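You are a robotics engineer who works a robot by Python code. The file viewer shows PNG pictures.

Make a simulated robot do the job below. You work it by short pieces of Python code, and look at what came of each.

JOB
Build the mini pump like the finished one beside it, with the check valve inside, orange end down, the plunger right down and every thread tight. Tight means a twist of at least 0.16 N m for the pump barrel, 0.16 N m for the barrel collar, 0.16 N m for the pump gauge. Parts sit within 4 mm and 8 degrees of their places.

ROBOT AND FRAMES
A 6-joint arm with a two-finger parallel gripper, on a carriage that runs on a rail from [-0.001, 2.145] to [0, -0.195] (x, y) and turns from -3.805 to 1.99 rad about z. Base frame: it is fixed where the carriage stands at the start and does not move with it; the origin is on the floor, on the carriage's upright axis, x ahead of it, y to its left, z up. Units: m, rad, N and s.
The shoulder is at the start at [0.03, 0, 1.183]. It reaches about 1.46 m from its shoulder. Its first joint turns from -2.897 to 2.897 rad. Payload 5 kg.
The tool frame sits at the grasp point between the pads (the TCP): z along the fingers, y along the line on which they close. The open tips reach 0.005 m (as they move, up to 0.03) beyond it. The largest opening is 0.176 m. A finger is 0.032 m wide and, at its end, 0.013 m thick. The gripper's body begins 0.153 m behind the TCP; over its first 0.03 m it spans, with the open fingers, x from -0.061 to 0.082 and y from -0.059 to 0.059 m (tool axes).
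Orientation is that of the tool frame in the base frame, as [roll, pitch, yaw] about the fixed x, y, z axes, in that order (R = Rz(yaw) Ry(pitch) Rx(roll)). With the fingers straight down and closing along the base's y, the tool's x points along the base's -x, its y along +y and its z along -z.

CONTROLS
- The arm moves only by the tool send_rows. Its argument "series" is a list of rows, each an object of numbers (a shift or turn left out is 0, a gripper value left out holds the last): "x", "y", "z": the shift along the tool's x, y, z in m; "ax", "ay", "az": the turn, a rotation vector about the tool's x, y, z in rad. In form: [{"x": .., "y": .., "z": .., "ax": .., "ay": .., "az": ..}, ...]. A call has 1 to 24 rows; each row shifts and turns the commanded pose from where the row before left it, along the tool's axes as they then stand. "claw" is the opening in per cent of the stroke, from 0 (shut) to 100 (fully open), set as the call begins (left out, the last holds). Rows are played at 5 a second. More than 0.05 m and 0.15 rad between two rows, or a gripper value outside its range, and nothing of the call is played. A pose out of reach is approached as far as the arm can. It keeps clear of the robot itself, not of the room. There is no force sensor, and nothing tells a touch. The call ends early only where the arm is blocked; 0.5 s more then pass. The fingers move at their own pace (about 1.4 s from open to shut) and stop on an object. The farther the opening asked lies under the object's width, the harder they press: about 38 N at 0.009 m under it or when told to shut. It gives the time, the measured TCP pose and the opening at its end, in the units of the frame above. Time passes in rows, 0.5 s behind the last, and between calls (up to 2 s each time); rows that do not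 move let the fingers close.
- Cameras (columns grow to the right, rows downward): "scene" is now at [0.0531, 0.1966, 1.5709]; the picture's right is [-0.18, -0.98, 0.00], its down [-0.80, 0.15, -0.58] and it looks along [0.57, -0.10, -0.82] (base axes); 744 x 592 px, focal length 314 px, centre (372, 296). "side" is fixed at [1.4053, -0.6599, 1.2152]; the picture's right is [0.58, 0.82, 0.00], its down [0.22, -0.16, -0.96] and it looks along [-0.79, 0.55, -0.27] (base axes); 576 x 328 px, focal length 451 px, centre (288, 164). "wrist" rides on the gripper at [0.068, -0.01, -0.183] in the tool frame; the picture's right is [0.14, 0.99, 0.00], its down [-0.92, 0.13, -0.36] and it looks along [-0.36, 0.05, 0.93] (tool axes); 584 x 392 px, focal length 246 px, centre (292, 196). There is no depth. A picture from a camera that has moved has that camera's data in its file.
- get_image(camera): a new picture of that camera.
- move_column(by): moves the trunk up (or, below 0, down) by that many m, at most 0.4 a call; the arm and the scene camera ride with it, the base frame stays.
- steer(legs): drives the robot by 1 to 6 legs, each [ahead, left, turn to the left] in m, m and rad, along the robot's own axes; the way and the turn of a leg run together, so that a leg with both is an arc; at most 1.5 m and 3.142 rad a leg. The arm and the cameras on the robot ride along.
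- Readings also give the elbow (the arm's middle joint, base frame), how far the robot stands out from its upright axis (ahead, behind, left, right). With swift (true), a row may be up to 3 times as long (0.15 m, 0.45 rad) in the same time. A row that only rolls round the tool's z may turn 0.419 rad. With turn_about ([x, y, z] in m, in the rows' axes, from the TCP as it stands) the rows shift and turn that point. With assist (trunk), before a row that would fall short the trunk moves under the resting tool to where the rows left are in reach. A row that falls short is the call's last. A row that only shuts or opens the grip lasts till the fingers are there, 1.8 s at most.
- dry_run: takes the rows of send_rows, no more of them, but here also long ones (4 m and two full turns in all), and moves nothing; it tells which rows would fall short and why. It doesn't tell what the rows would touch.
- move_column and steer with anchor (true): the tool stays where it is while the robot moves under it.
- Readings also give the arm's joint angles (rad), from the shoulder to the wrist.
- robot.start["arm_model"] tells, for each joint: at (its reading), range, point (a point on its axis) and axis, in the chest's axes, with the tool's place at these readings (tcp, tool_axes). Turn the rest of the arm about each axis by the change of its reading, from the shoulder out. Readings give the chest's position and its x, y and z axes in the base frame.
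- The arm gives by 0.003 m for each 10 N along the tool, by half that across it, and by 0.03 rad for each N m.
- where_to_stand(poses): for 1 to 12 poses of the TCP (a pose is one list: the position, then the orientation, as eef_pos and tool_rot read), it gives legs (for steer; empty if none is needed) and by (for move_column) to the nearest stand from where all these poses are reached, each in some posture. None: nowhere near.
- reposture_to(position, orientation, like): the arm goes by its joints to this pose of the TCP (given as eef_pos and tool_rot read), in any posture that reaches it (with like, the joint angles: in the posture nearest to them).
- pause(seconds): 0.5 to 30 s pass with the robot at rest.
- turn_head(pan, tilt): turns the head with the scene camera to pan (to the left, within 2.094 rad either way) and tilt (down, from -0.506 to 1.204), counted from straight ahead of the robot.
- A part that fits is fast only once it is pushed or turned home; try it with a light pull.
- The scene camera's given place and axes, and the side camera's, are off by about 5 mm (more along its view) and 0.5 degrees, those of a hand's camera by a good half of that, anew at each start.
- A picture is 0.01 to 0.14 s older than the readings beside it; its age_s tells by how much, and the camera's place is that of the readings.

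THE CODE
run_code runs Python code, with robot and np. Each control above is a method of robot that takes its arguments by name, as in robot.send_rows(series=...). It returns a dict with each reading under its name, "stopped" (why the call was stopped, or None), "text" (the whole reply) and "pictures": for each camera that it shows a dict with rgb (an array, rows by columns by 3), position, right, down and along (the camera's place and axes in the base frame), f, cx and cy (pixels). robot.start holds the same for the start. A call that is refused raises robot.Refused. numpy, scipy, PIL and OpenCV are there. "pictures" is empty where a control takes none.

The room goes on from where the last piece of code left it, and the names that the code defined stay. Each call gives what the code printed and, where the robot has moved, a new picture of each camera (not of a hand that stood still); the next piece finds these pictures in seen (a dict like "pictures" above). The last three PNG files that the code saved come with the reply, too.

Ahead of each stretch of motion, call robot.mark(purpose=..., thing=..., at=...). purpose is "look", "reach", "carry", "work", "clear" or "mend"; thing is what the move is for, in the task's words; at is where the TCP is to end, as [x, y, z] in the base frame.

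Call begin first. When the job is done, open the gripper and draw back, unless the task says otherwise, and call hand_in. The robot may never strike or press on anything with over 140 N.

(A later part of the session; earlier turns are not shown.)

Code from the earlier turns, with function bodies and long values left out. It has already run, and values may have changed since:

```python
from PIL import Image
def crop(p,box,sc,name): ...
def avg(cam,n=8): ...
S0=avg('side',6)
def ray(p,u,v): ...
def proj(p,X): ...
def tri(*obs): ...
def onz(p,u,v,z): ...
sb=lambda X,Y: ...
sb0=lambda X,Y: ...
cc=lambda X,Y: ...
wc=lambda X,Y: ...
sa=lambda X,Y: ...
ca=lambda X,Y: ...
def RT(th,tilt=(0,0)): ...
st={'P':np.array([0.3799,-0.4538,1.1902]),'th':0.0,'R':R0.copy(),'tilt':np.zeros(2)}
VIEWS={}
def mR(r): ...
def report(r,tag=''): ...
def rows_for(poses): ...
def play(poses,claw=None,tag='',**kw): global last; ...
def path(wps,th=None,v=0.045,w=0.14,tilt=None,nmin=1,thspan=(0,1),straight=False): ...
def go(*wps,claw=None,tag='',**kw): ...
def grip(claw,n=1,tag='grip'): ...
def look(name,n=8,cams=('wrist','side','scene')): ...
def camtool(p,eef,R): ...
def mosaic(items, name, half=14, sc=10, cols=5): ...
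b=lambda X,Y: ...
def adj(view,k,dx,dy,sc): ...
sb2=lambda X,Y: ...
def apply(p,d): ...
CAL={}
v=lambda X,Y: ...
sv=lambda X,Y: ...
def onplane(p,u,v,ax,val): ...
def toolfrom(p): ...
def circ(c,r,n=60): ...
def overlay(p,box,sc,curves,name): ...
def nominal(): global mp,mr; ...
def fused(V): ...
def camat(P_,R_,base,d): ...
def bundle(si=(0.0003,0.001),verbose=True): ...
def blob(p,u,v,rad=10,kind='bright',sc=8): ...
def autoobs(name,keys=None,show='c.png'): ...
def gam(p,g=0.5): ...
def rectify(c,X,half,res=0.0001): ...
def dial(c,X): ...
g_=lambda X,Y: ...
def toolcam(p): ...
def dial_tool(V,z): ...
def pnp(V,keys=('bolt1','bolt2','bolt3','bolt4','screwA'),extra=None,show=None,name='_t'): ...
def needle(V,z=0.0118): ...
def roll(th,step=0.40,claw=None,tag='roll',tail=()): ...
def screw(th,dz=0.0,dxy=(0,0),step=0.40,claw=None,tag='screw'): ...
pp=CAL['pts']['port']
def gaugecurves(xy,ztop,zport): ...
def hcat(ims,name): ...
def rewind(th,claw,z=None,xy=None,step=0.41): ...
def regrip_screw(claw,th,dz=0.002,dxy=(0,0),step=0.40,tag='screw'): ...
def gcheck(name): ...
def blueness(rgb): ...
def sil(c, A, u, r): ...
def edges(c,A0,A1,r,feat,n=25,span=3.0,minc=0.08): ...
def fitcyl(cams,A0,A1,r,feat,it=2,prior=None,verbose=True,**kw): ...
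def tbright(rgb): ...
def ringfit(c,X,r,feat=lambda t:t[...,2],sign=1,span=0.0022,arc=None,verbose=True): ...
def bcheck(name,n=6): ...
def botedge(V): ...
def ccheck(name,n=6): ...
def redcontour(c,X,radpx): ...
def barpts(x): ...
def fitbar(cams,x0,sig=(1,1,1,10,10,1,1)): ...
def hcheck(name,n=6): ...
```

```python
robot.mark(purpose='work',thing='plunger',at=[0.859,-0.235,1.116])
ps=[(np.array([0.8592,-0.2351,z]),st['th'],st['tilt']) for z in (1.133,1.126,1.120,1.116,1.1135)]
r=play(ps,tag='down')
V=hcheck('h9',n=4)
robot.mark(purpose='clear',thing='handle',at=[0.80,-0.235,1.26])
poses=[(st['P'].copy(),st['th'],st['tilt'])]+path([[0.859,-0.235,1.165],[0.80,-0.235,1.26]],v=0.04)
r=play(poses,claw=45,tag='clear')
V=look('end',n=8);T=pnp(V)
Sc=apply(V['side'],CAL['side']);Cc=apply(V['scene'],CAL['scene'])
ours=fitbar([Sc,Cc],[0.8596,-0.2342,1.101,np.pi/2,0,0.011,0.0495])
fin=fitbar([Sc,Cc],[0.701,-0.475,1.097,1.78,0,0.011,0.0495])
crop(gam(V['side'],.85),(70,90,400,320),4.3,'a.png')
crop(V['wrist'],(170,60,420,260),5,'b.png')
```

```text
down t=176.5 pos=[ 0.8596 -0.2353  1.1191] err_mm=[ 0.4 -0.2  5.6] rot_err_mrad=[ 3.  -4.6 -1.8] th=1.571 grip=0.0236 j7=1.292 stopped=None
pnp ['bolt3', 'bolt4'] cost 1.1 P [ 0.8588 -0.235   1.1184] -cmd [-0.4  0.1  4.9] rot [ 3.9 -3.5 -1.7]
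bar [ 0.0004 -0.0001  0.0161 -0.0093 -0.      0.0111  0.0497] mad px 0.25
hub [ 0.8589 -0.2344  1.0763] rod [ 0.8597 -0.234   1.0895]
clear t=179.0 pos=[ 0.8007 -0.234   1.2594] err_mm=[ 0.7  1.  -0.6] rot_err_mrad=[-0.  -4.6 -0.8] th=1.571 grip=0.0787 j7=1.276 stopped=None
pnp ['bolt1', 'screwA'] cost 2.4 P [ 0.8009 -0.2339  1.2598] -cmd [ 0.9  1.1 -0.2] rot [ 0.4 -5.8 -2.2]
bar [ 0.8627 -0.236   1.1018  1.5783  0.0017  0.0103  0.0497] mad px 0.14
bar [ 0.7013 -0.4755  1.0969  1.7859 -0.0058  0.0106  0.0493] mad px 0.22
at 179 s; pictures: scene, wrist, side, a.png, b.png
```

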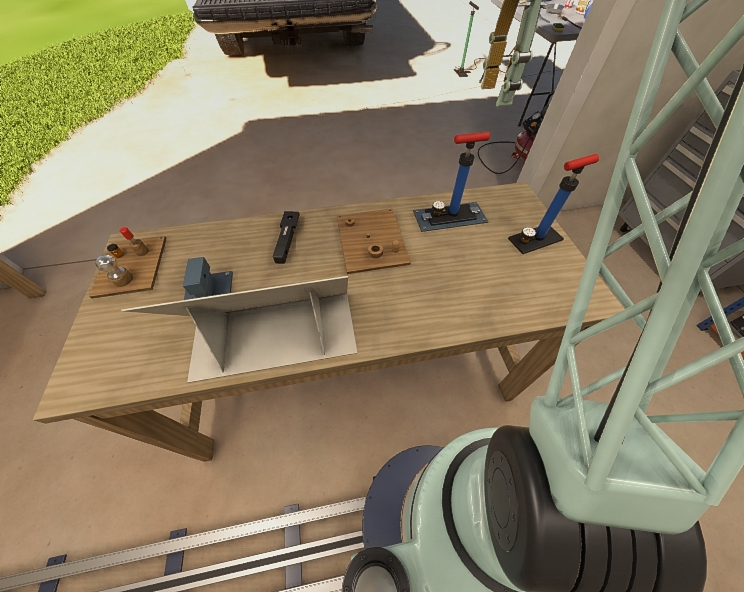

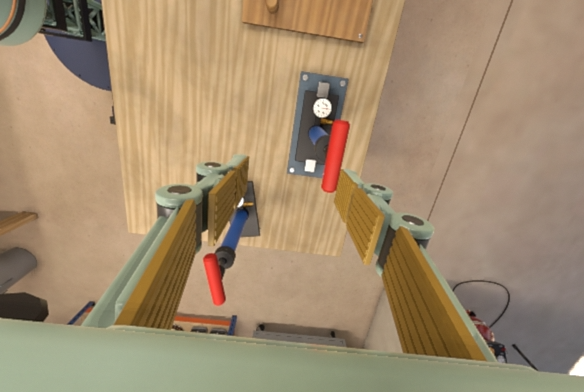

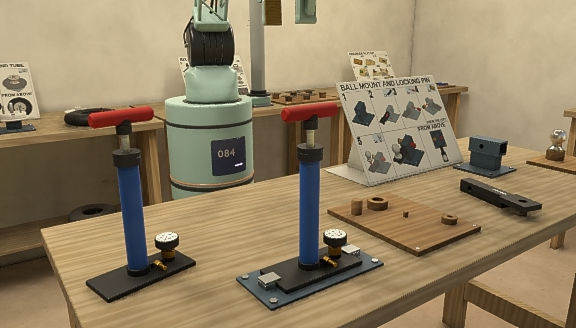

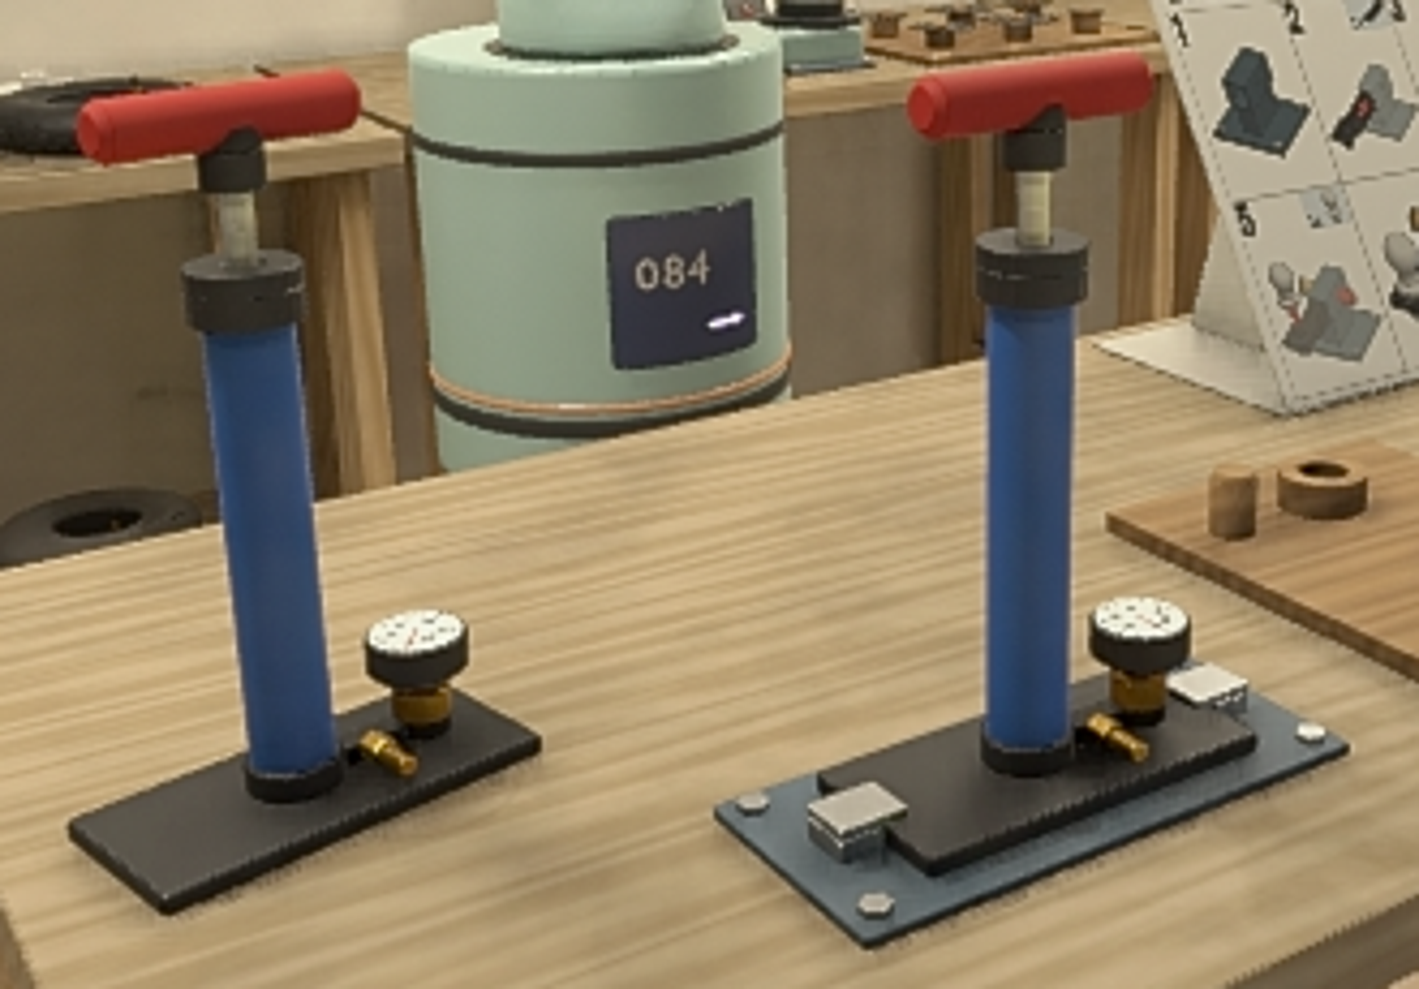

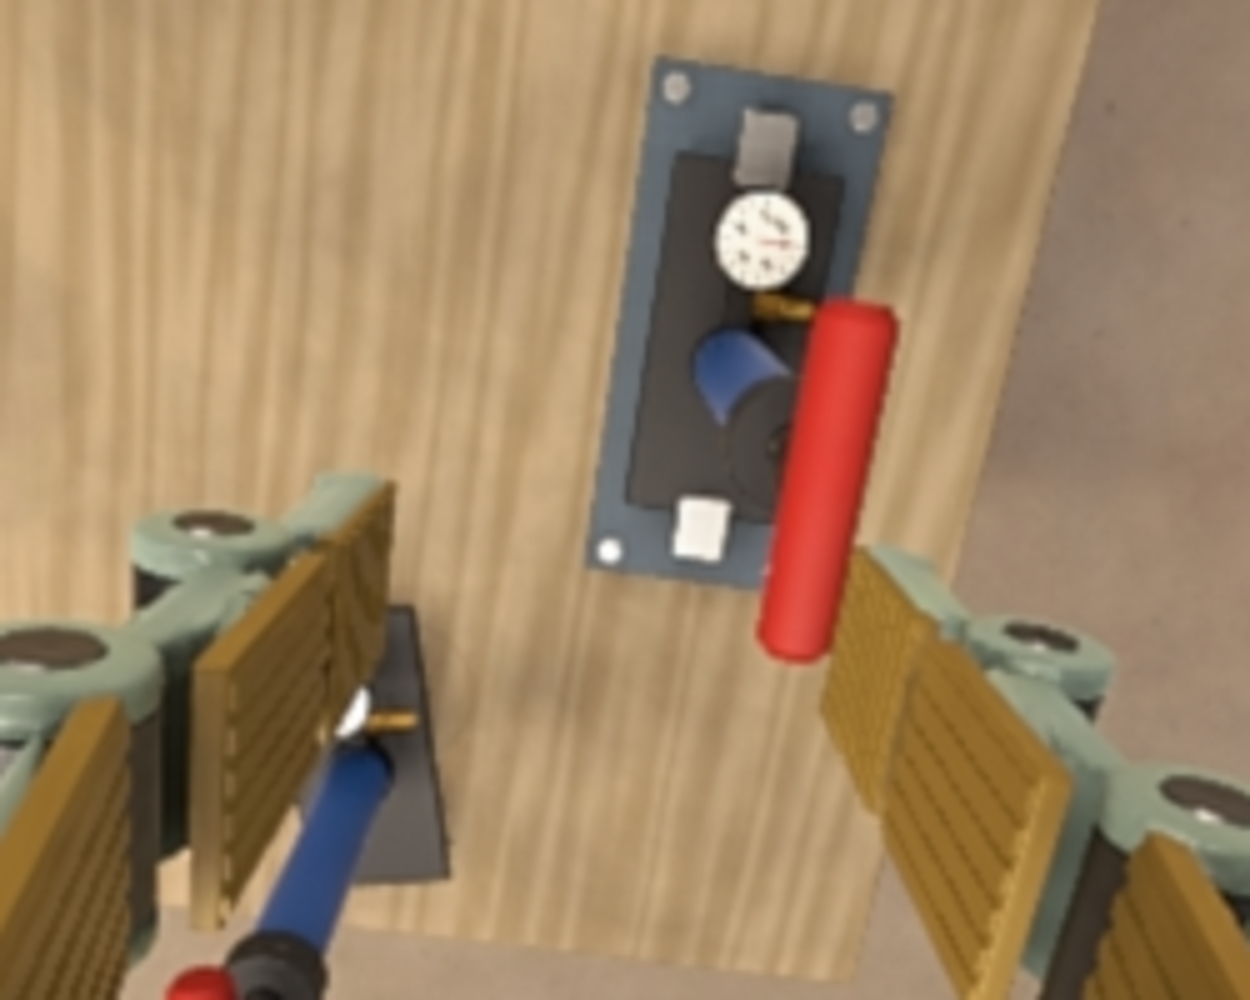

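```python
for k in('h6','h7','h9','end'):print(k,np.round(VIEWS[k]['side']['rgb'].astype(float)[124:136,308:312].mean((1,2))).astype(int))
def model(xy,dz):
    return [circ([*xy,1.0425+dz],.0207,40),circ([*xy,1.0712+dz],.011,24),circ([*xy,0.844+dz],.016,30)]
a=overlay(gam(Sc,.75),(80,95,200,300),5.5,model([0.7010,-0.4752],0)+[circ(CAL['pts']['fgauge'],.0188,30)],None)
b_=overlay(gam(Sc,.75),(260,90,380,295),5.5,model([0.8596,-0.2342],0.005)+[circ([pp[0],pp[1],CAL['pts']['fgauge'][2]+.005],.0188,30)],None)
hcat([a,b_],'a.png')
d=np.abs(V['side']['rgb'].astype(int)-S0['rgb'].astype(int)).max(-1);Image.fromarray(np.clip(d*4,0,255).astype(np.uint8)).resize((1152,656)).save('b.png')
```

```text
h6 [ 11  19  20  21  18  28 105  90  84 105 101  98]
h7 [ 12  19  19  21  18  24  94  93  87 109 108 101]
h9 [ 15  21  24  24  20  28  98  87  82 105 101  98]
end [ 30  29  29  29  25  32 114 101  96 120 123 118]
at 179 s; pictures: a.png, b.png
```

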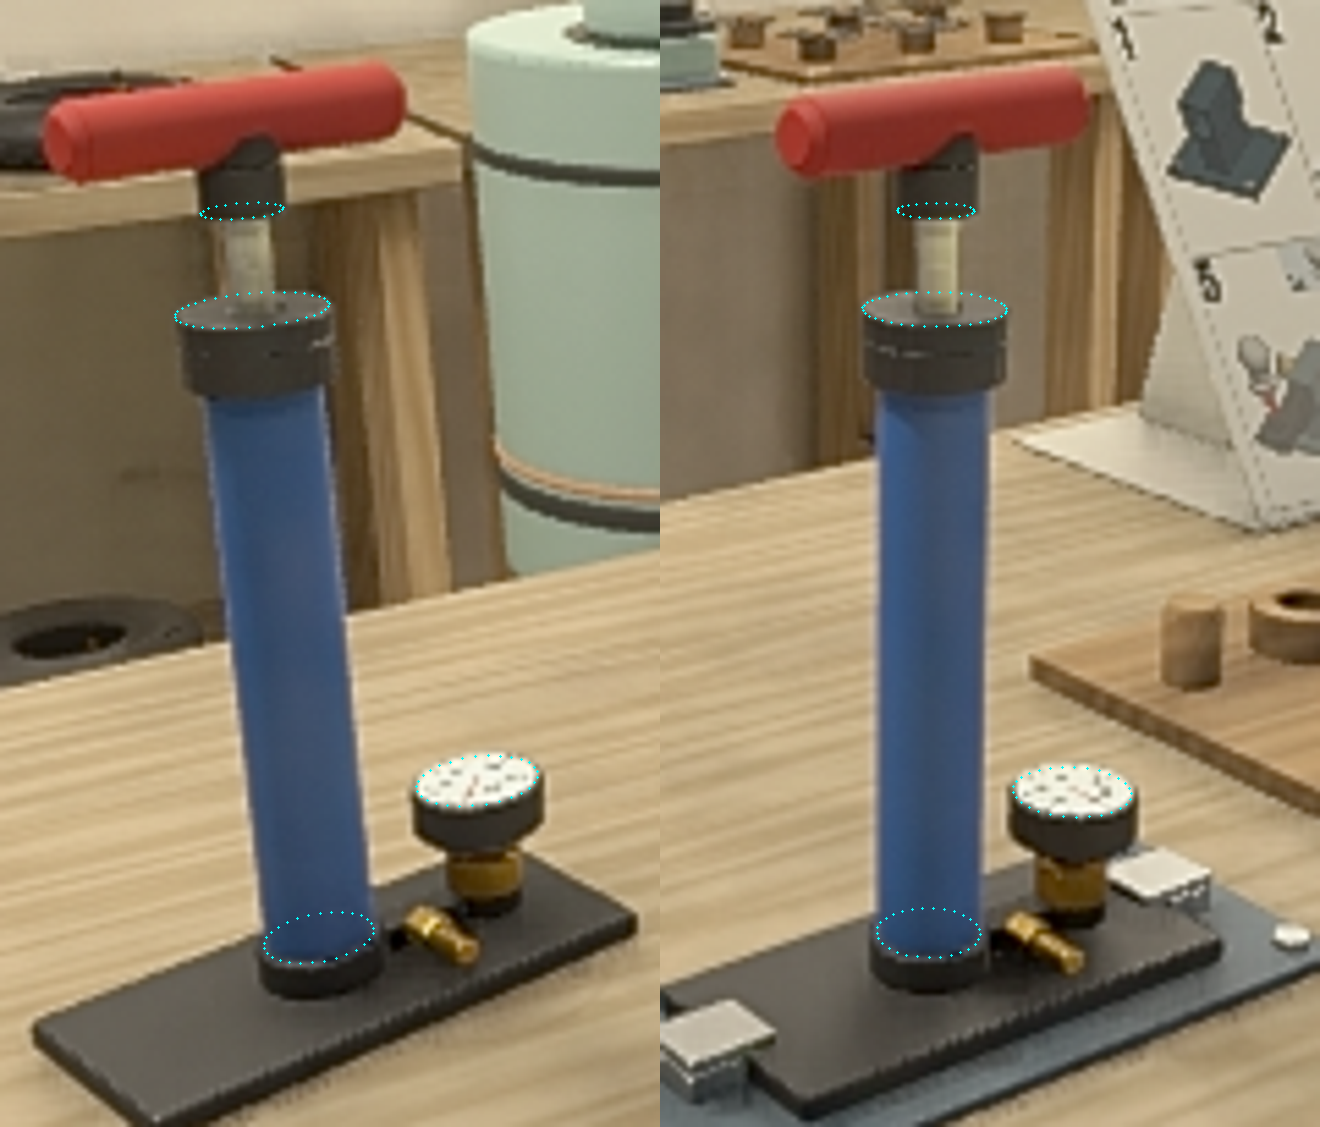

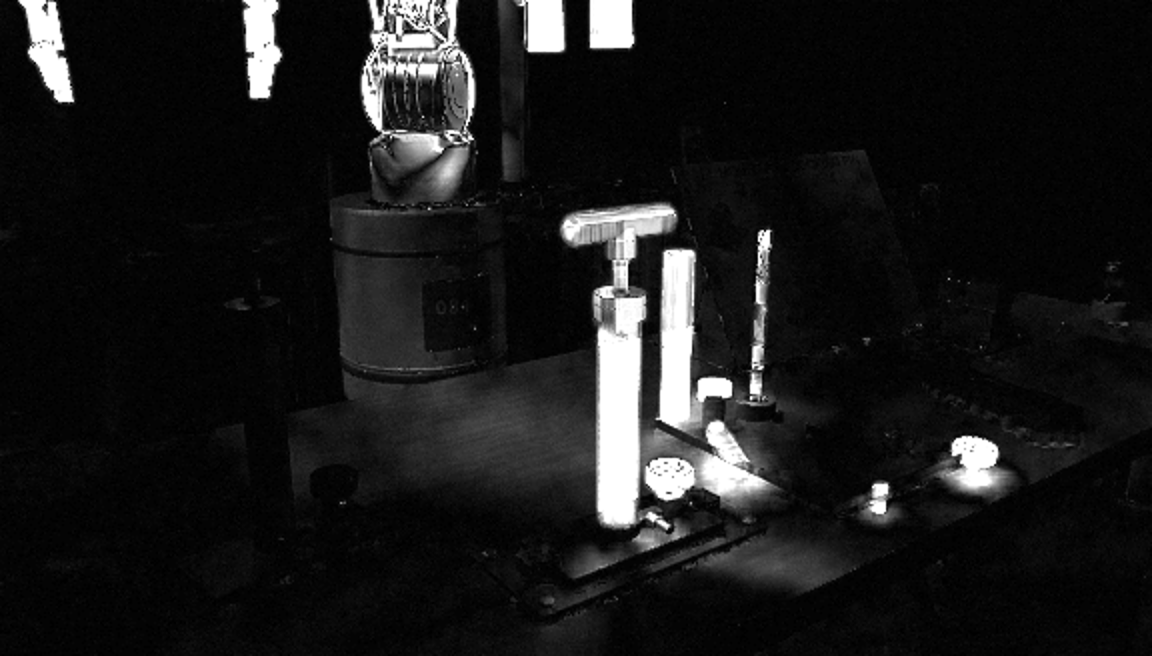

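Request:
hand_in()

```text
Handed in.
```

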